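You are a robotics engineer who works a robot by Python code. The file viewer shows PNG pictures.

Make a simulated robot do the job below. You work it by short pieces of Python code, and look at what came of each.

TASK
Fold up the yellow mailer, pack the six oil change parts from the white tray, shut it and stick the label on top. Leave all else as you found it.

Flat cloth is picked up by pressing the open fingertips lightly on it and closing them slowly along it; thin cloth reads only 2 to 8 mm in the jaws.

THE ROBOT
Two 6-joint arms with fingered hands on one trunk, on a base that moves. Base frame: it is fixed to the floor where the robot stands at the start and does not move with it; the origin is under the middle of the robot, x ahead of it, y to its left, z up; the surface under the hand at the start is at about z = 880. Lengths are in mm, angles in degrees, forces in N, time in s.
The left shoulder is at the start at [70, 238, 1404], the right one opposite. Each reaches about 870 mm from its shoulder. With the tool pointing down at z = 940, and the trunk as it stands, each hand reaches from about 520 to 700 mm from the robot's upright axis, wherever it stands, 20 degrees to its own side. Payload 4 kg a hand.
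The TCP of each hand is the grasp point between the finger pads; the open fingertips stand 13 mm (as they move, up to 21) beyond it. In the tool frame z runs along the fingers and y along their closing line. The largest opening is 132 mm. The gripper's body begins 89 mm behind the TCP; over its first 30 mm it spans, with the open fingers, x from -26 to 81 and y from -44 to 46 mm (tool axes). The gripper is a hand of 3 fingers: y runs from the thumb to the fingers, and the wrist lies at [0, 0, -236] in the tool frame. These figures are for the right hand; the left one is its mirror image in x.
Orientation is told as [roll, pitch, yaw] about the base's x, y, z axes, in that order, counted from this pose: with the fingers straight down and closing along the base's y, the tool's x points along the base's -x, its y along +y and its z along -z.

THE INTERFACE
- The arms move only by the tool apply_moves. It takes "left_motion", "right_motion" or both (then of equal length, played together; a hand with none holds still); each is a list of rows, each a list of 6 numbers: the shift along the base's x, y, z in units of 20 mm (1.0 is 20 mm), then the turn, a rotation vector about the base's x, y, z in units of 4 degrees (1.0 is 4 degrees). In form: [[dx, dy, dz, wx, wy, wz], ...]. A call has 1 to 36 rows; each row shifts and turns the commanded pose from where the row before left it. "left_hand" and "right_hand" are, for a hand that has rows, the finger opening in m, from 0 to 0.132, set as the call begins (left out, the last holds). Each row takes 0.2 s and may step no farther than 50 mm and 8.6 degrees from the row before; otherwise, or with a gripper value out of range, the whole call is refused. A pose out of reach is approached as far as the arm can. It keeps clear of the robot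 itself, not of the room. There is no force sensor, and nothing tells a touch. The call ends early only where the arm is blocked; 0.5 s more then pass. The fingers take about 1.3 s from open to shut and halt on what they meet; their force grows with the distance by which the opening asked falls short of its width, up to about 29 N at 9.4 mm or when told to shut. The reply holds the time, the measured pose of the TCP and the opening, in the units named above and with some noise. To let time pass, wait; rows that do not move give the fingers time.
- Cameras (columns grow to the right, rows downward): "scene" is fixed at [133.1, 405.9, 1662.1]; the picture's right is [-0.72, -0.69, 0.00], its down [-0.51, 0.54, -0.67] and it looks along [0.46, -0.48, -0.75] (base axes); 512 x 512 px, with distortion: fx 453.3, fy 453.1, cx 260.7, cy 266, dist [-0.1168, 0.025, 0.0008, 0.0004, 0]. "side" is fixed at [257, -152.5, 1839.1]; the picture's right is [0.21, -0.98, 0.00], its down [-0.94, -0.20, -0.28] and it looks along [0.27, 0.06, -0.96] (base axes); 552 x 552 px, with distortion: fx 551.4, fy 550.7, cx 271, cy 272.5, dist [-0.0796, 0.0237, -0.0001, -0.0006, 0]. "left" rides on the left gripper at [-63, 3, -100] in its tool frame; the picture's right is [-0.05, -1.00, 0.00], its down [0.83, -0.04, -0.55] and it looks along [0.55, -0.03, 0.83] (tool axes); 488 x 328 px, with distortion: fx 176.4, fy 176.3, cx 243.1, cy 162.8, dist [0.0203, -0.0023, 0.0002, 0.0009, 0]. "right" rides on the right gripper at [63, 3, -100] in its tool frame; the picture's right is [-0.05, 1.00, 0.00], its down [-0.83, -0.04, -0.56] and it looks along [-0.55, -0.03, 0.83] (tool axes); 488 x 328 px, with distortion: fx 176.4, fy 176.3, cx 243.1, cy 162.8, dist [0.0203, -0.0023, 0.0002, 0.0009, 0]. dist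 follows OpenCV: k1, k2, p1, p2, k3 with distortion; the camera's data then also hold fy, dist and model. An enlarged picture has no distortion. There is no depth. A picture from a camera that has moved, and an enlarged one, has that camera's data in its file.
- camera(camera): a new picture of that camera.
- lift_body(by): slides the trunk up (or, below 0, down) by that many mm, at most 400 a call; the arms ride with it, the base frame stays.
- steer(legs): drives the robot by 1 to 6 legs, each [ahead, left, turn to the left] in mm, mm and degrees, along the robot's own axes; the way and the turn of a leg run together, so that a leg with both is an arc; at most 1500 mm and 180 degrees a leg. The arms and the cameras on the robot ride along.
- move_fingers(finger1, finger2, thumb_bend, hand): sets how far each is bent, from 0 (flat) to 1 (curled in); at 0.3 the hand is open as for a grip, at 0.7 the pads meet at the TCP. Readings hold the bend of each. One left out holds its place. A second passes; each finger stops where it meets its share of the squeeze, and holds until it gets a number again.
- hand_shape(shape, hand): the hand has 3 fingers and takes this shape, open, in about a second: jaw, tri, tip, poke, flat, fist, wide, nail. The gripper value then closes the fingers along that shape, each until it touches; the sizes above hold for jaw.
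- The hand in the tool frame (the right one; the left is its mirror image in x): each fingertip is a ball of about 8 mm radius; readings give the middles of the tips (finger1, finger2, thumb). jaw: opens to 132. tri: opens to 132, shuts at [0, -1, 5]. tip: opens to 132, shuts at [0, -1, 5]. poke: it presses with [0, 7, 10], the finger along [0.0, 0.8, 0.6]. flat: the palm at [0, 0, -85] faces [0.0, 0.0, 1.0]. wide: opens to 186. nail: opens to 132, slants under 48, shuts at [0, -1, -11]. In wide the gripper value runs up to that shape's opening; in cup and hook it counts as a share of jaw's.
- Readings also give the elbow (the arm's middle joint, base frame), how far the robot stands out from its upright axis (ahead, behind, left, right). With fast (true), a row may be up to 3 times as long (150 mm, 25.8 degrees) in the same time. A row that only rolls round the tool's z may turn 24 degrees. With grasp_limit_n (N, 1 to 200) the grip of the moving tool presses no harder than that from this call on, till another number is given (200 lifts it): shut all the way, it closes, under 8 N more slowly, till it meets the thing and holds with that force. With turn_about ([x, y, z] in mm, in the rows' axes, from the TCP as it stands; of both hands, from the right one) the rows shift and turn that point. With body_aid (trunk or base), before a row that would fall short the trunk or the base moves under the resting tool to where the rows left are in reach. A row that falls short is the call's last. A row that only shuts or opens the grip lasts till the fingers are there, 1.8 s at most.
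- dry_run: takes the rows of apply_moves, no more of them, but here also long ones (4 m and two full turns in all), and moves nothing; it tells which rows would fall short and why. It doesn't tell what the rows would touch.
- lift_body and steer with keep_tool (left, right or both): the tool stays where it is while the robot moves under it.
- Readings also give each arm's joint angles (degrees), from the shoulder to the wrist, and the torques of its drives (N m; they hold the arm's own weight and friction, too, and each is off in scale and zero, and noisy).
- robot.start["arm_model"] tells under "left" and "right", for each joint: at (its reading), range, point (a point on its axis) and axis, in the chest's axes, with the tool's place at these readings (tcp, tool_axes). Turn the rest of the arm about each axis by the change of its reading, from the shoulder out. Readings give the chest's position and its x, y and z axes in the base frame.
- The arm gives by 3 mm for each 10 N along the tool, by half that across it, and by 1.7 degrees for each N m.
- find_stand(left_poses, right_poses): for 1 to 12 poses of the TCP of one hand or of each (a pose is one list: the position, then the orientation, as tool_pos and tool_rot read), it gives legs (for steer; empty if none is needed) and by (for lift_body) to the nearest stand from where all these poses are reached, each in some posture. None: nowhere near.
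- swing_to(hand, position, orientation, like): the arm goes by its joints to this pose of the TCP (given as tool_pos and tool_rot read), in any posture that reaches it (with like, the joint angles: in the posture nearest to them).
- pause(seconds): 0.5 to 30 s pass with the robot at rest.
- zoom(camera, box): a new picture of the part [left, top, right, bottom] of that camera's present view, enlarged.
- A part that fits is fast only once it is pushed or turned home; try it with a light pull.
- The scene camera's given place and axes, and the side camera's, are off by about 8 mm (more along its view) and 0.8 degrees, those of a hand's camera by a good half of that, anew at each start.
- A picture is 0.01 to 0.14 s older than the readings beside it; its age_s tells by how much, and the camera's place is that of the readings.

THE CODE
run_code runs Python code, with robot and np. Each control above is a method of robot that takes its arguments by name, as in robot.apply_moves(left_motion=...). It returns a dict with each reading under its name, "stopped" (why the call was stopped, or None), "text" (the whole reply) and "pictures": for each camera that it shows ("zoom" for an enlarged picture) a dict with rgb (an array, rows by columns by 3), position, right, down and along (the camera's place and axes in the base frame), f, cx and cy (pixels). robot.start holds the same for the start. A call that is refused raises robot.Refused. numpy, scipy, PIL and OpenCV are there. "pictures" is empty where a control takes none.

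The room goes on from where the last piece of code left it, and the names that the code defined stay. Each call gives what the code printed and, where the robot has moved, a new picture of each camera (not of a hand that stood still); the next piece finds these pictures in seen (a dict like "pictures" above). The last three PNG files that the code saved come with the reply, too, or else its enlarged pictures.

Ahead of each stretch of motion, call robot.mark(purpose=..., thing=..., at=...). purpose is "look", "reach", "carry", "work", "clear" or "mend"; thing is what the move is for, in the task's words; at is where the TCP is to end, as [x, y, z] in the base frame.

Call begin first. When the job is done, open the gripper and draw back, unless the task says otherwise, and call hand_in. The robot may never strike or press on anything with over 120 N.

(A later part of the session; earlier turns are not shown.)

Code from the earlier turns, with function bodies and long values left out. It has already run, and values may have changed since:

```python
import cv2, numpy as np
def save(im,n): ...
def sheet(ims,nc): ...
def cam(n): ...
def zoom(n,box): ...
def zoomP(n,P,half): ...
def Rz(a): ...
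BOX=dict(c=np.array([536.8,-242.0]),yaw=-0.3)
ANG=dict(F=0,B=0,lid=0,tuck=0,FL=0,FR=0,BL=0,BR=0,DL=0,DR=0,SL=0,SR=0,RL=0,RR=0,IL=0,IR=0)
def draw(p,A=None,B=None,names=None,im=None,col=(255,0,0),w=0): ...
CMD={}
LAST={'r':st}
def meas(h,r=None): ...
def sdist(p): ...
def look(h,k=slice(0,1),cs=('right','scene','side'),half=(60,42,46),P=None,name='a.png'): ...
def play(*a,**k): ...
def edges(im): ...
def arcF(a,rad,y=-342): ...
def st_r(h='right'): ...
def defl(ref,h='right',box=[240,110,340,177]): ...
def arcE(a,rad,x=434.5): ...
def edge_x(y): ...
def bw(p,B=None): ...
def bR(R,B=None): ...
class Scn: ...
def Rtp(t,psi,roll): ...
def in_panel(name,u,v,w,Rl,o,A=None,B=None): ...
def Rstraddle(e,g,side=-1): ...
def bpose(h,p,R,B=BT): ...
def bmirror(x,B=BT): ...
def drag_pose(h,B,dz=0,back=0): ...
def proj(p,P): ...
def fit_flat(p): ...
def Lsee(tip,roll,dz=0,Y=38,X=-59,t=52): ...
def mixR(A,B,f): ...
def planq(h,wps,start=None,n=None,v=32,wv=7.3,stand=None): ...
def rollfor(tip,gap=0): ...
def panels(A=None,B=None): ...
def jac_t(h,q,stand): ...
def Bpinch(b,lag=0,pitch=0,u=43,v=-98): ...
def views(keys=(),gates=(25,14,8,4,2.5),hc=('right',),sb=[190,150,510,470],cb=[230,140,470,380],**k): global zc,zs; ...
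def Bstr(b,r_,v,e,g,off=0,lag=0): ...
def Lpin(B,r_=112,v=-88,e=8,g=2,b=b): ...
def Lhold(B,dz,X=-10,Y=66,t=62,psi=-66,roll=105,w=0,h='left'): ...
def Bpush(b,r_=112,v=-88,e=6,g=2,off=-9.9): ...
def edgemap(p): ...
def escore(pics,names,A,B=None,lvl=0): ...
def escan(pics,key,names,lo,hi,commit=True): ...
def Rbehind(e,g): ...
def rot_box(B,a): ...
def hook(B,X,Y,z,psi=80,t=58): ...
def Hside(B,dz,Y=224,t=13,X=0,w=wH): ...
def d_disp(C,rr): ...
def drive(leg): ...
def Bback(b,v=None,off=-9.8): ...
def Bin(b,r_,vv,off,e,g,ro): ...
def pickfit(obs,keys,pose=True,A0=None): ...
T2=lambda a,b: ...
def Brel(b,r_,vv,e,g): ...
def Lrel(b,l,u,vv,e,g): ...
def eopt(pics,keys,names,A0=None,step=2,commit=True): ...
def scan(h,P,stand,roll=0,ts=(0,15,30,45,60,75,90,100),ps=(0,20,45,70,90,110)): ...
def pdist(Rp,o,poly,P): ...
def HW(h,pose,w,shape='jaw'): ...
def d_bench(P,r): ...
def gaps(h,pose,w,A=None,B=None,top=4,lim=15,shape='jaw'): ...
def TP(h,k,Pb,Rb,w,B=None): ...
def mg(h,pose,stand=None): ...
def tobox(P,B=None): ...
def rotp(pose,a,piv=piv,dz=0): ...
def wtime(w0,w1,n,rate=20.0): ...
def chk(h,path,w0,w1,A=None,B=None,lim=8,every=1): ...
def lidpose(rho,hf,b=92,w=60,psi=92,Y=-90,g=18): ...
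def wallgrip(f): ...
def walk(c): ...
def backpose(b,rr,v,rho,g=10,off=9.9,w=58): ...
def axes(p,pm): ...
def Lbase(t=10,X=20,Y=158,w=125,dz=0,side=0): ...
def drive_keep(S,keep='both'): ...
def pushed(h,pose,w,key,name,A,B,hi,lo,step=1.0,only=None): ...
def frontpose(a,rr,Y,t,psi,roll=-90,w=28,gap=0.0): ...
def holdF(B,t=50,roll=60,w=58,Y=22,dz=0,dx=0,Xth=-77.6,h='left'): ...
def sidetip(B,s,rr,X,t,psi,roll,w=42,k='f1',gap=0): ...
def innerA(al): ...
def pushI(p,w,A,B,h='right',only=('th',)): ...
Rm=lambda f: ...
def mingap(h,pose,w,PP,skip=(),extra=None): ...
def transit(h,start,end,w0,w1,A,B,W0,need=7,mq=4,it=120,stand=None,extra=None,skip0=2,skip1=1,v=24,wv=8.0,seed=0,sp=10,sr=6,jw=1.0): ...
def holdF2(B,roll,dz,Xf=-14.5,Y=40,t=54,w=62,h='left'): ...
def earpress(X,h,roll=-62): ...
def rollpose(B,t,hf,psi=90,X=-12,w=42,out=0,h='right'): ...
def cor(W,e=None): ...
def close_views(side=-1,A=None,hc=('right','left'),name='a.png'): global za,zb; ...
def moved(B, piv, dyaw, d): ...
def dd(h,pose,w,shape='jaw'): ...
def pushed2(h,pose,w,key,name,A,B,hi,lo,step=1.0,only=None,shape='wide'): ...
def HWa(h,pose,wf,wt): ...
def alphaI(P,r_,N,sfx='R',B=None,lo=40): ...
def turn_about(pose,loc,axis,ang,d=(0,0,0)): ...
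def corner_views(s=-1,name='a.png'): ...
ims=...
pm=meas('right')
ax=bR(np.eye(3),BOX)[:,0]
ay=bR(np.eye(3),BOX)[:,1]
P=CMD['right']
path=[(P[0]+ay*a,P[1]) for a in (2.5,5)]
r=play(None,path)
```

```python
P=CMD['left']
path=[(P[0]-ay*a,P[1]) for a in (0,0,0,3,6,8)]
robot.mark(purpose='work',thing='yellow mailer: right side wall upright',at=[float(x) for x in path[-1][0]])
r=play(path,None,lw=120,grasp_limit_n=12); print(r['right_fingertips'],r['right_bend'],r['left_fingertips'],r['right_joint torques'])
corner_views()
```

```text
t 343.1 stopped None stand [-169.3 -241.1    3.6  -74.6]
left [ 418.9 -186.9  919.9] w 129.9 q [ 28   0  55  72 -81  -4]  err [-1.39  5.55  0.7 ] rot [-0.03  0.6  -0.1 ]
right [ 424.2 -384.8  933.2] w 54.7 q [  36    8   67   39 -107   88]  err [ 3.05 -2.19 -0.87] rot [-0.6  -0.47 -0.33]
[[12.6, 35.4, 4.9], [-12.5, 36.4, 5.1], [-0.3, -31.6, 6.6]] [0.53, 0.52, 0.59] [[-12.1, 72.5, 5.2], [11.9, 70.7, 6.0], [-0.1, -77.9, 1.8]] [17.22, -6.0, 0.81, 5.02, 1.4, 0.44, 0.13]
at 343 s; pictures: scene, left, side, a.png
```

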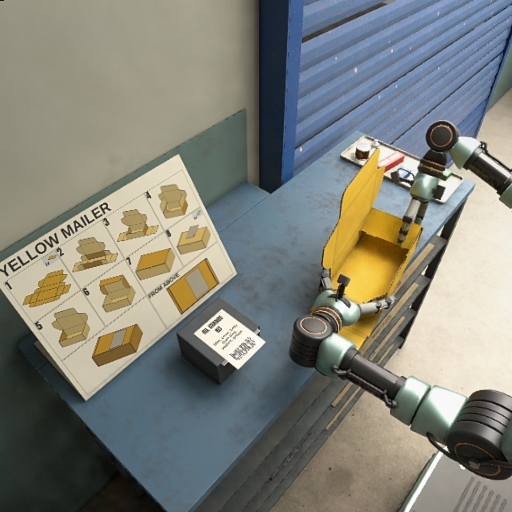

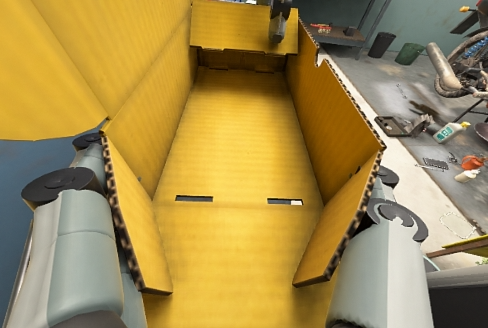

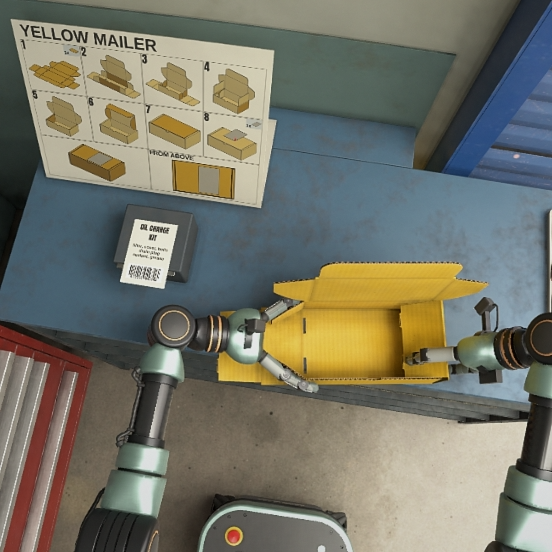

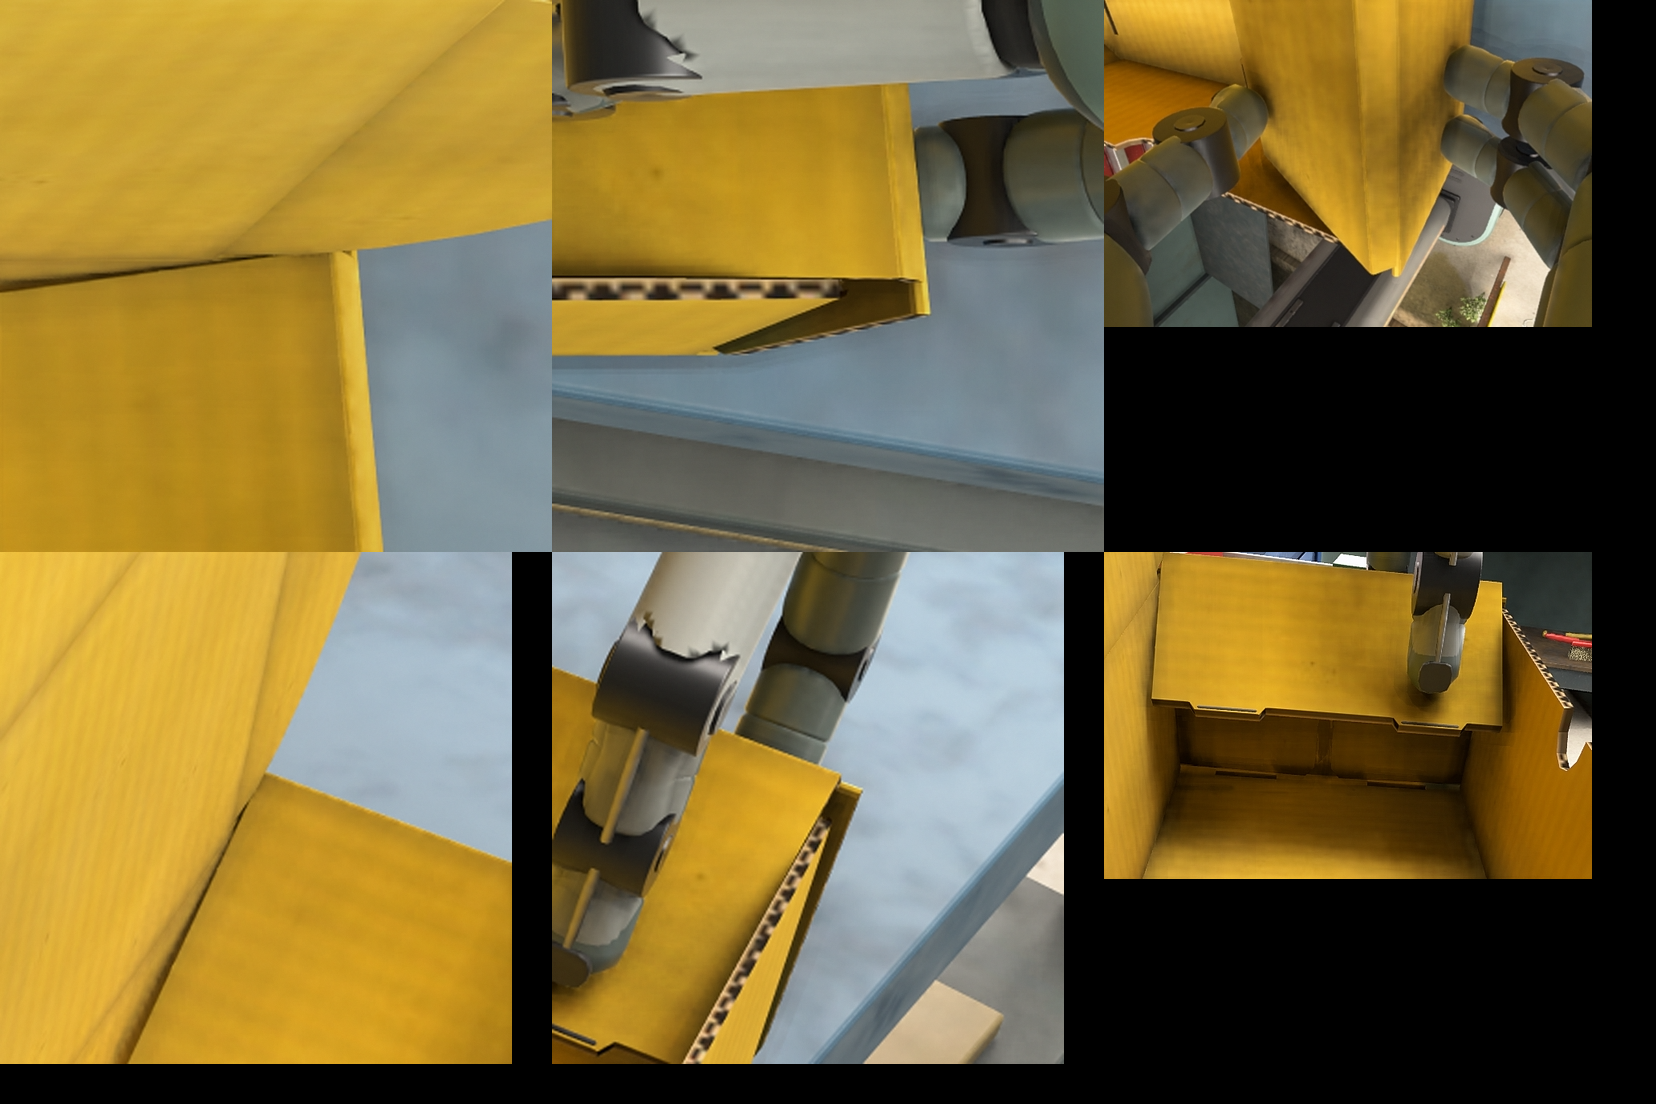

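```python
P=CMD['left']
path=[(P[0]+ay*a+ax*b,P[1]) for a,b in ((4,0),(8,0.5),(9,1.5),(9,1.5))]
robot.mark(purpose='mend',thing='yellow mailer: free the roll from under the dust flap',at=[float(x) for x in path[-1][0]])
r=play(path,None,lw=141,grasp_limit_n=200); print(r['right_fingertips'],r['right_bend'],r['left_fingertips'],r['right_joint torques'])
corner_views()
```

```text
t 345.1 stopped None stand [-169.3 -241.1    3.6  -75.4]
left [ 419.3 -181.5  919.1] w 139.5 q [ 28   1  55  73 -81  -4]  err [-0.64  1.84 -0.1 ] rot [-0.24  0.64 -0.29]
right [ 422.5 -378.   932. ] w 52.3 q [  36    8   67   40 -107   88]  err [ 1.35  4.61 -2.07] rot [ 0.26 -0.19 -0.14]
[[11.9, 33.4, 5.6], [-12.0, 33.6, 6.3], [-0.9, -32.9, 7.9]] [0.55, 0.54, 0.59] [[-12.2, 76.8, 2.8], [12.1, 75.8, 3.8], [0.1, -78.7, 1.8]] [18.48, 1.28, 1.35, 5.56, 0.49, 0.04, 0.12]
at 345 s; pictures: scene, right, left, side, a.png
```

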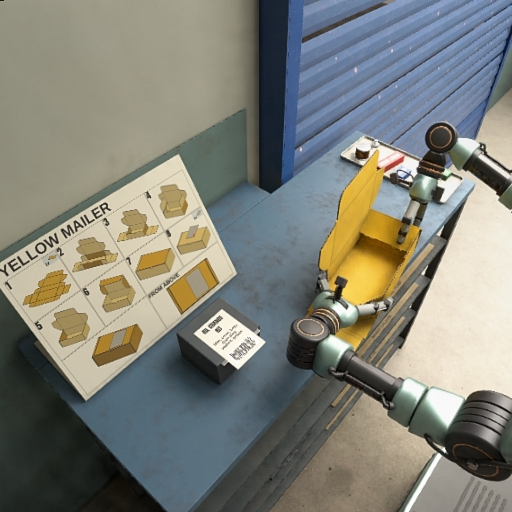

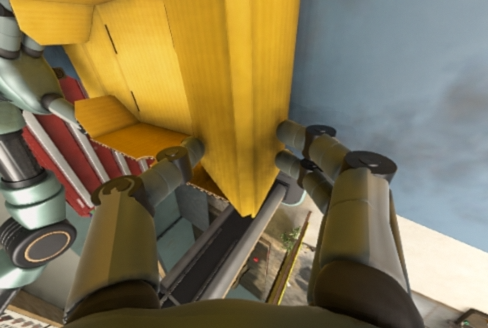

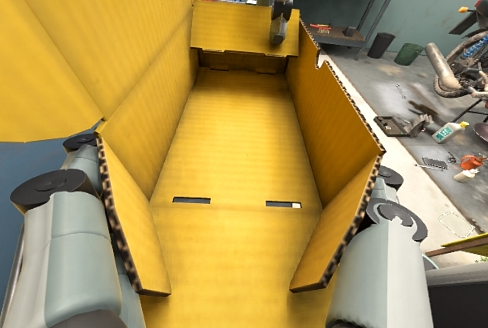

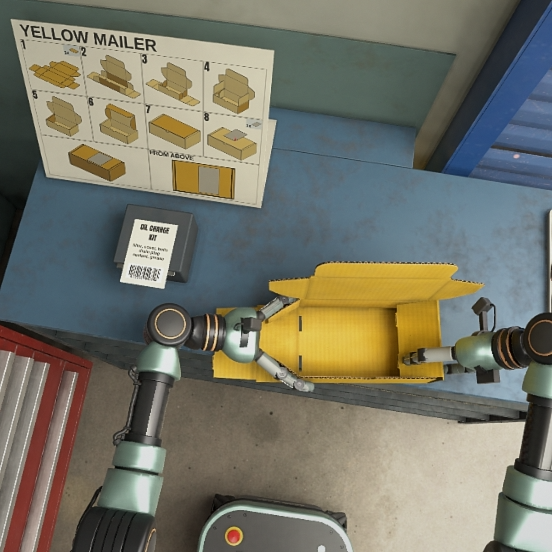

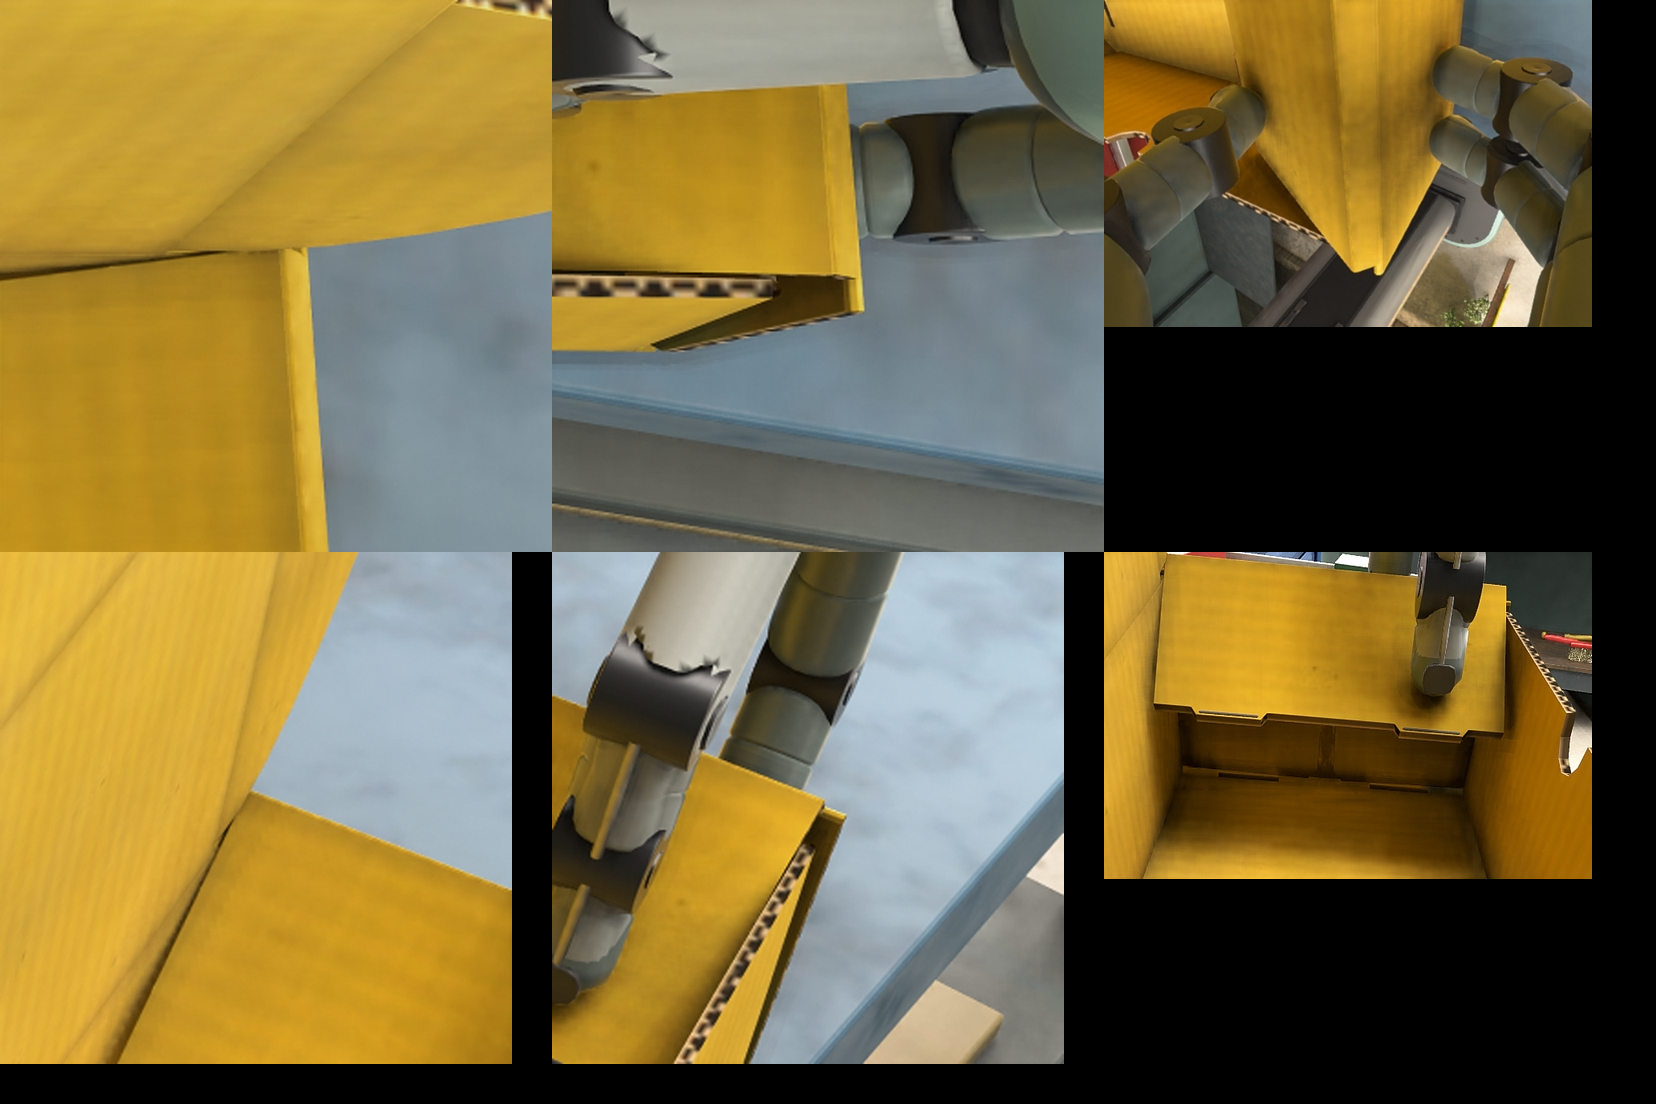

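```python
P=CMD['left']
r=play([P],None,lw=149); print(r['right_fingertips'],r['right_bend'],r['left_fingertips'],r['right_joint torques'])
views(('B',),hc=('left',),sb=[200,180,520,460],cb=[250,120,470,380])
corner_views(name='b.png')
```

```text
t 346.7 stopped None stand [-169.3 -241.2    3.6  -75.4]
left [ 418.6 -182.5  919.7] w 152.1 q [ 28   0  55  73 -81  -4]  err [-1.34  0.84  0.5 ] rot [-0.15  0.66 -0.19]
right [ 422.3 -378.5  932.1] w 52.2 q [  36    8   67   40 -107   88]  err [ 1.15  4.11 -1.97] rot [ 0.26 -0.19 -0.14]
[[11.9, 33.4, 5.6], [-12.0, 33.6, 6.3], [-0.9, -32.9, 7.9]] [0.55, 0.54, 0.59] [[-11.9, 81.5, 1.4], [12.3, 79.7, 2.1], [-0.2, -84.9, -3.0]] [18.91, 1.52, 0.94, 5.33, 0.34, 0.08, 0.08]
box [ 436.76 -276.91   11.31] {'B': (93.2, 0)} n 617 rms 1.01
at 347 s; pictures: scene, left, side, a.png, b.png
```

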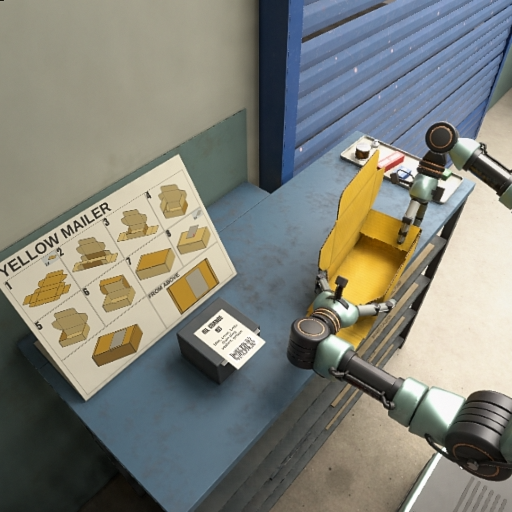

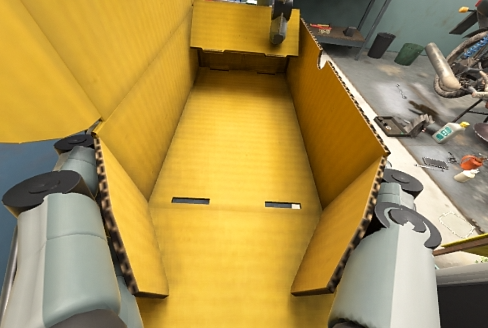

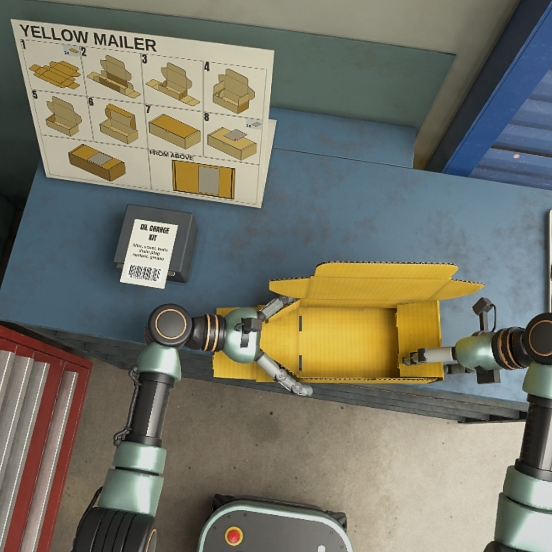

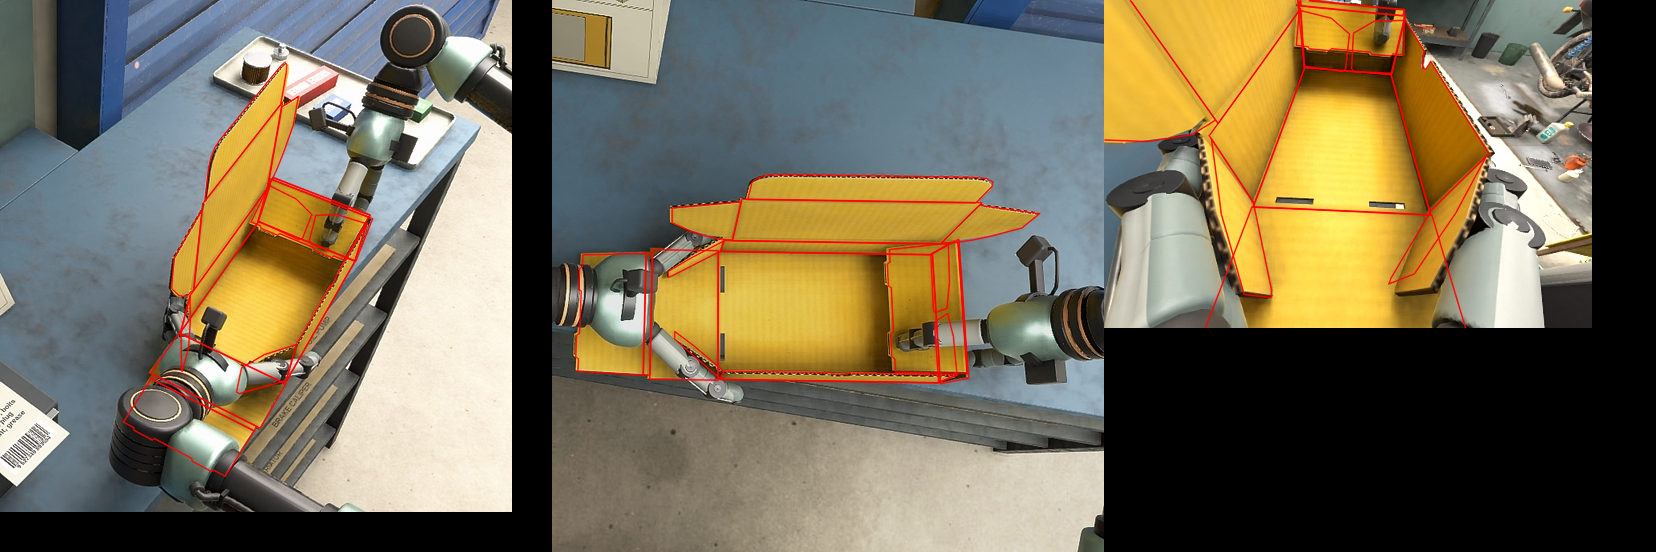

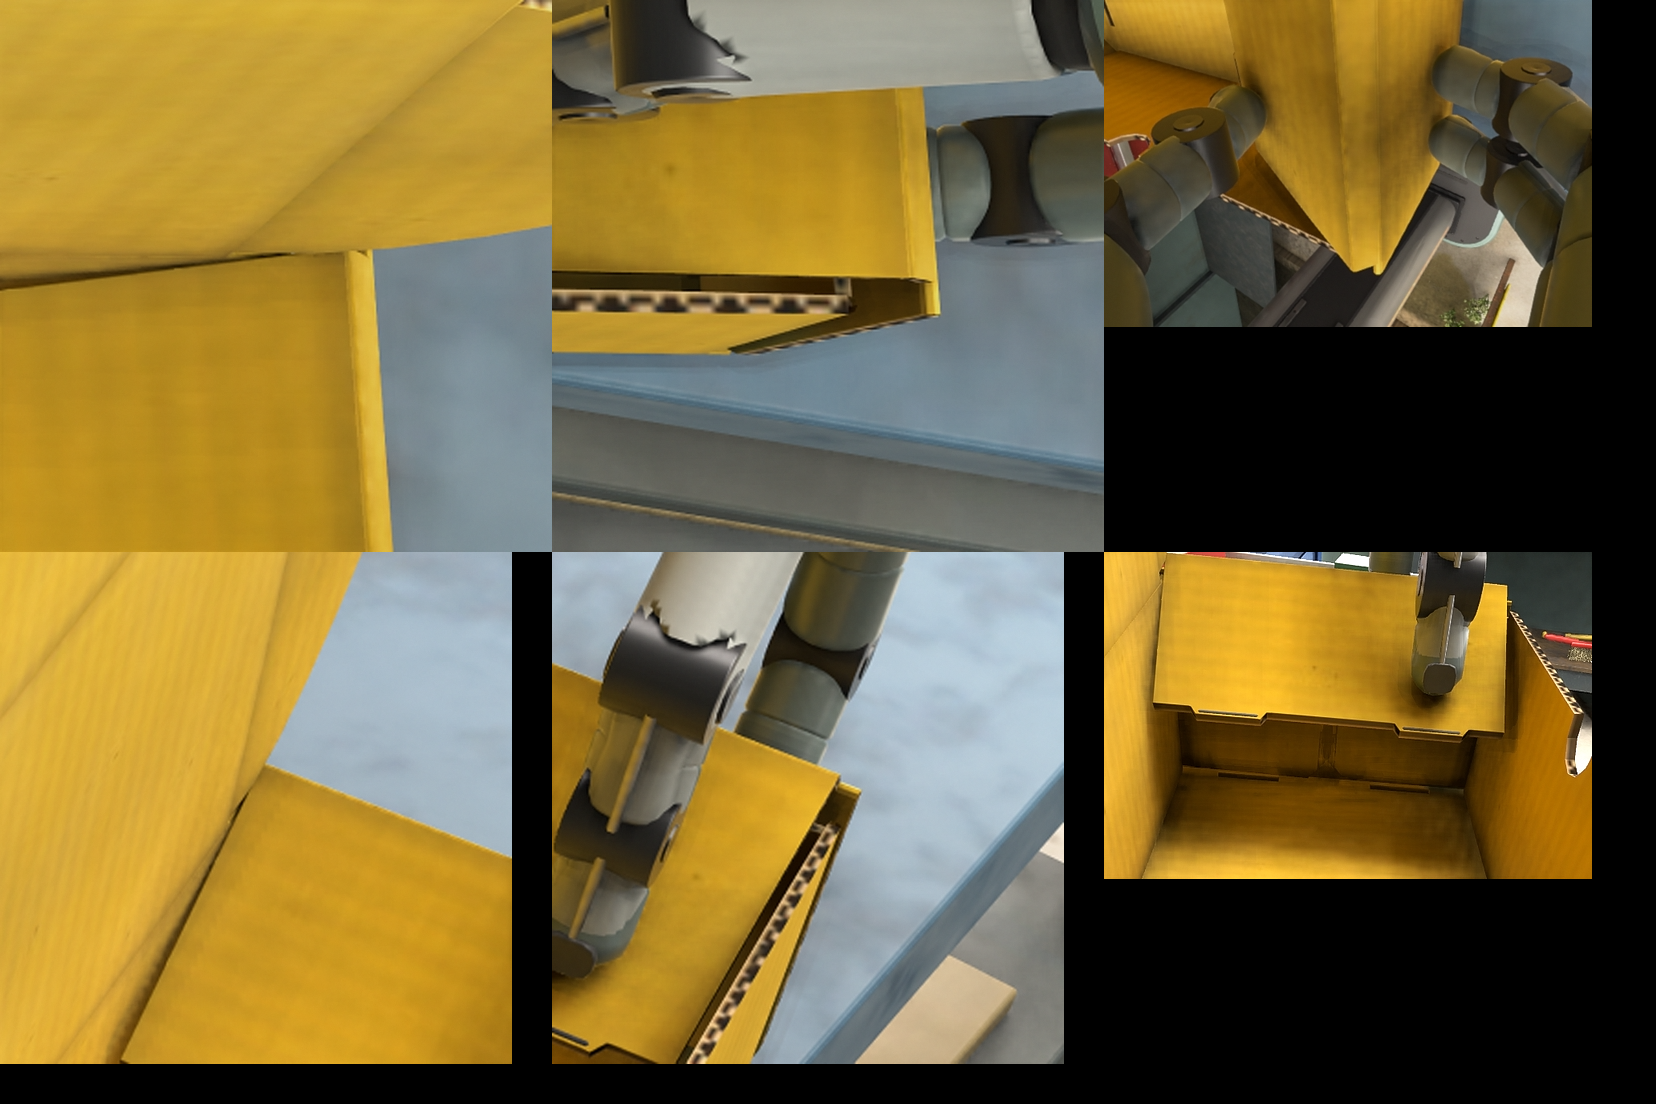

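```python
ANG.update(B=92,lid=-4.6)
P=CMD['left']
path=[(P[0]-ay*a+ax*b,P[1]) for a,b in ((2,1),(5,2),(8,3),(10,3))]
robot.mark(purpose='work',thing='yellow mailer: right side wall upright',at=[float(x) for x in path[-1][0]])
r=play(path,None); print(r['right_fingertips'],r['right_bend'],r['left_fingertips'],r['right_joint torques'])
views(('B',),hc=('left',),sb=[200,180,520,460],cb=[250,120,470,380])
corner_views(name='b.png')
```

```text
t 348.0 stopped None stand [-169.3 -241.1    3.6  -75.3]
left [ 425.2 -190.1  918.9] w 141.0 q [ 29   0  53  73 -80  -4]  err [ 0.3   2.42 -0.3 ] rot [-0.02  0.57 -0.01]
right [ 422.3 -379.9  932.4] w 53.2 q [  36    8   67   40 -107   88]  err [ 1.15  2.71 -1.67] rot [-0.13 -0.27 -0.23]
[[12.6, 35.2, 5.8], [-11.9, 35.3, 6.0], [-0.9, -32.9, 7.9]] [0.54, 0.54, 0.59] [[-12.4, 78.8, 3.3], [12.5, 76.5, 2.5], [1.1, -83.5, -1.3]] [18.62, -2.49, 1.3, 5.61, 0.84, 0.26, 0.1]
box [ 437.9  -280.44   10.7 ] {'B': (92.2, 0)} n 632 rms 0.97
at 348 s; pictures: scene, left, side, a.png, b.png
```

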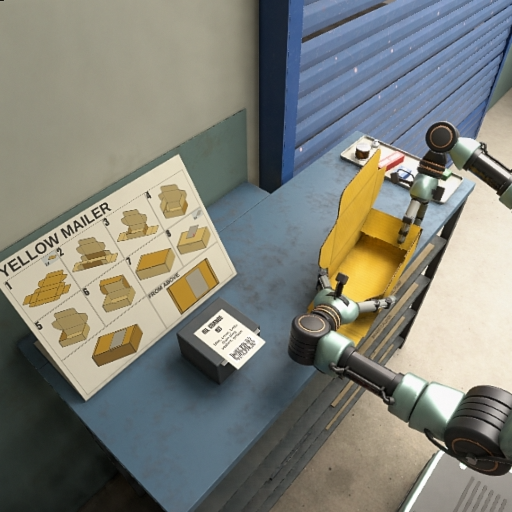

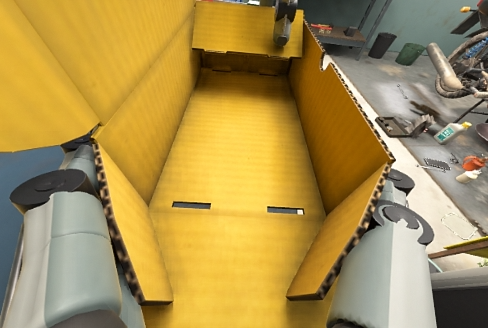

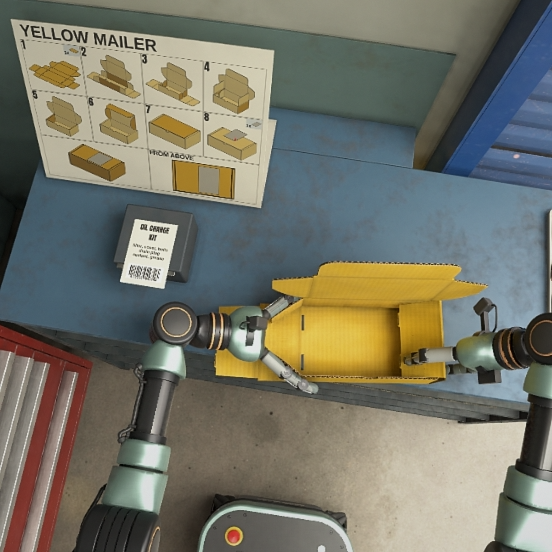

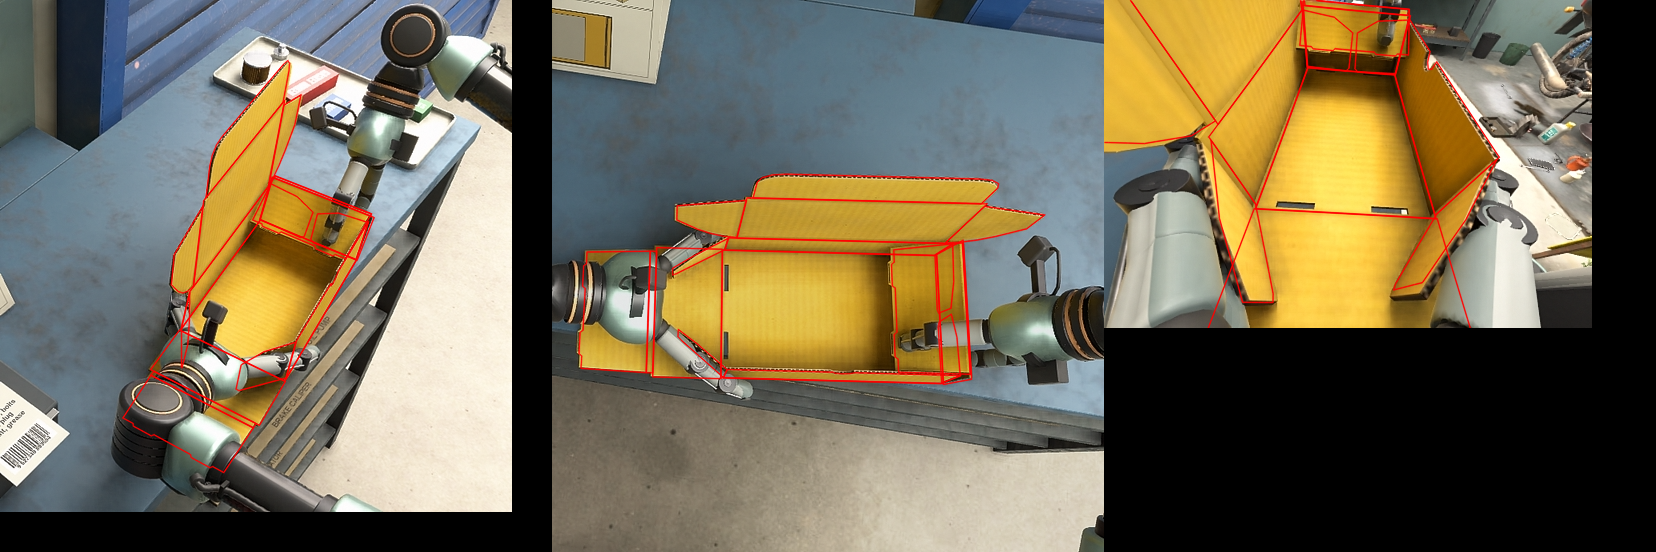

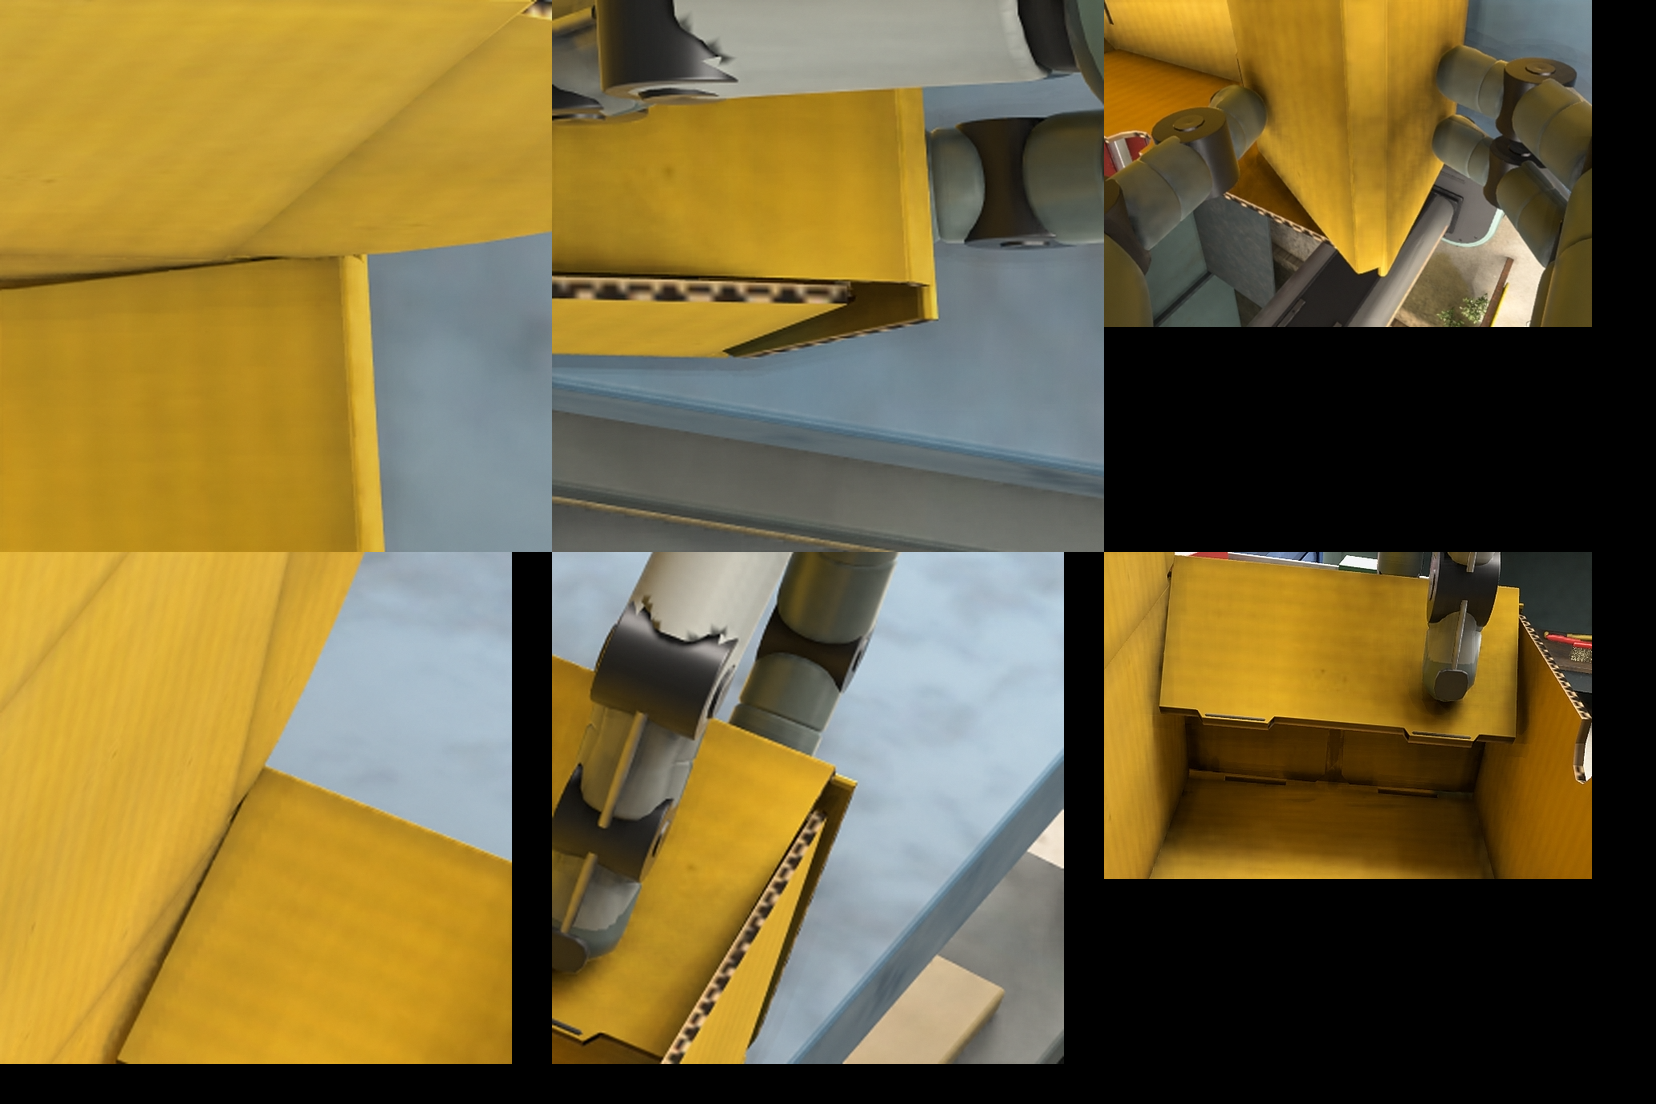

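```python
ax=bR(np.eye(3),BOX)[:,0]; ay=bR(np.eye(3),BOX)[:,1]
pm=meas('right'); print(np.round(tobox(pm[0]),1),np.round(Rz(-BOX['yaw'])@pm[1],2))
# where the camera housing really is: corners picked by the model, drawn for a check
box8=np.array([[x,y,z] for x in (54,81) for y in (-11,17) for z in (-120,-92)],float)
za=zoomP('side',pm[0]+pm[1]@np.array([60,0,-100]),45); zb=zoomP('scene',pm[0]+pm[1]@np.array([60,0,-100]),35)
ims=[]
for z_ in (za,zb):
    im=np.array(draw(z_)).copy()
    for u in proj(z_,pm[0]+box8@pm[1].T): cv2.circle(im,tuple(int(round(x)) for x in u),3,(0,255,0),-1)
    ims.append(im)
save(sheet(ims,2),'a.png')
for ph in (0,8,12,16,20,24):
    p=turn_about(pm,(0,34,5),ay,ph); c=turn_about(CMD['right'],(0,34,5),ay,ph)
    print(ph,mg('right',c),np.round(tobox(p[0]+p[1]@np.array([68,3,-106]))),pushed('right',p,50,'lid','DR',ANG,BOX,-40,-4,0.5),[g for g in gaps('right',p,50,ANG,BOX,6,12) if g[1] in('lid','DR','tuck','bench','F')])
```

```text
[-33.8 -94.8  52.2] [[ 1.    0.01 -0.01]
 [ 0.01 -0.85  0.53]
 [-0.01 -0.53 -0.85]]
0 (7, [37, 8, 65, 39, -107, 87]) [  36. -152.  140.] None []
8 (5, [45, 7, 52, 36, -109, 88]) [  50. -152.  129.] (-5.0, 'cam', 45, 61) [(-0.5, 'DR', 'cam', 45, 61)]
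12 (5, [49, 6, 43, 35, -110, 87]) [  57. -152.  123.] (-12.5, 'cam', 45, 53) [(-7.7, 'DR', 'cam', 45, 55)]
16 (5, [55, 5, 31, 32, -108, 86]) [  63. -152.  117.] (-21.5, 'cam', 45, 46) [(-14.4, 'DR', 'cam', 45, 49)]
20 (-2, [65, 5, 11, 30, -103, 83]) [  69. -152.  110.] (-32.5, 'cam', 45, 39) [(-11.8, 'DR', 'cam', 45, 42)]
24 (-10, [65, 5, 11, 29, -106, 85]) [  75. -152.  102.] (-40.0, 'cam', 45, 34) [(-8.5, 'DR', 'cam', 56, 49)]
at 348 s; pictures: a.png
```

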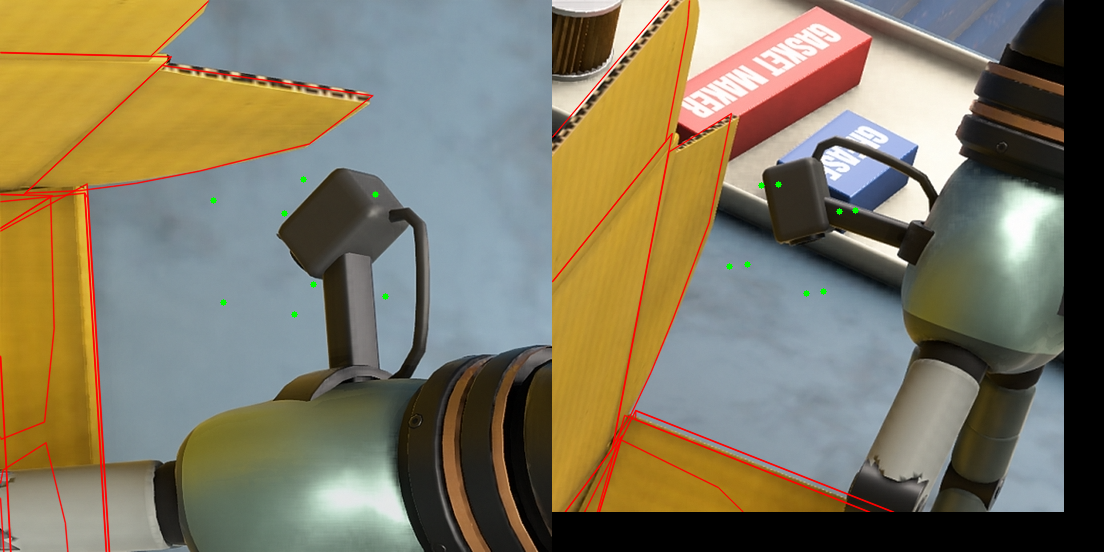

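```python
P=CMD['right']; Rphi0=P
path=[turn_about(P,(0,34,5),ay,a) for a in (2.5,7,11,13,14)]
robot.mark(purpose='mend',thing='yellow mailer: ease the dust flap off the roll',at=[float(x) for x in path[-1][0]])
r=play(None,path); print(r['right_fingertips'],r['right_bend'],r['left_fingertips'],r['right_joint torques'])
ANG['lid']=-14
views(('lid',),hc=('left',),sb=[200,180,520,460],cb=[250,120,470,380])
corner_views(name='b.png')
```

```text
t 349.3 stopped None stand [-169.3 -241.1    3.6  -75.3]
left [ 425.7 -190.1  919. ] w 143.5 q [ 29   0  53  72 -80  -4]  err [ 0.8   2.42 -0.2 ] rot [-0.02  0.57  0.09]
right [ 428.3 -379.6  931. ] w 52.6 q [  49    6   43   35 -110   88]  err [ 1.86  2.01 -2.45] rot [ 0.56 -0.53 -0.18]
[[11.9, 33.7, 5.3], [-11.9, 35.3, 6.0], [-0.9, -32.9, 7.9]] [0.54, 0.54, 0.59] [[-12.1, 80.5, 1.9], [12.5, 76.5, 2.5], [1.1, -83.5, -1.3]] [20.04, -1.72, 1.03, 5.76, 0.54, -0.16, 0.16]
box [ 436.53 -274.94   10.88] {'lid': (-8.8, 8)} n 481 rms 1.09
at 349 s; pictures: scene, right, side, a.png, b.png
```

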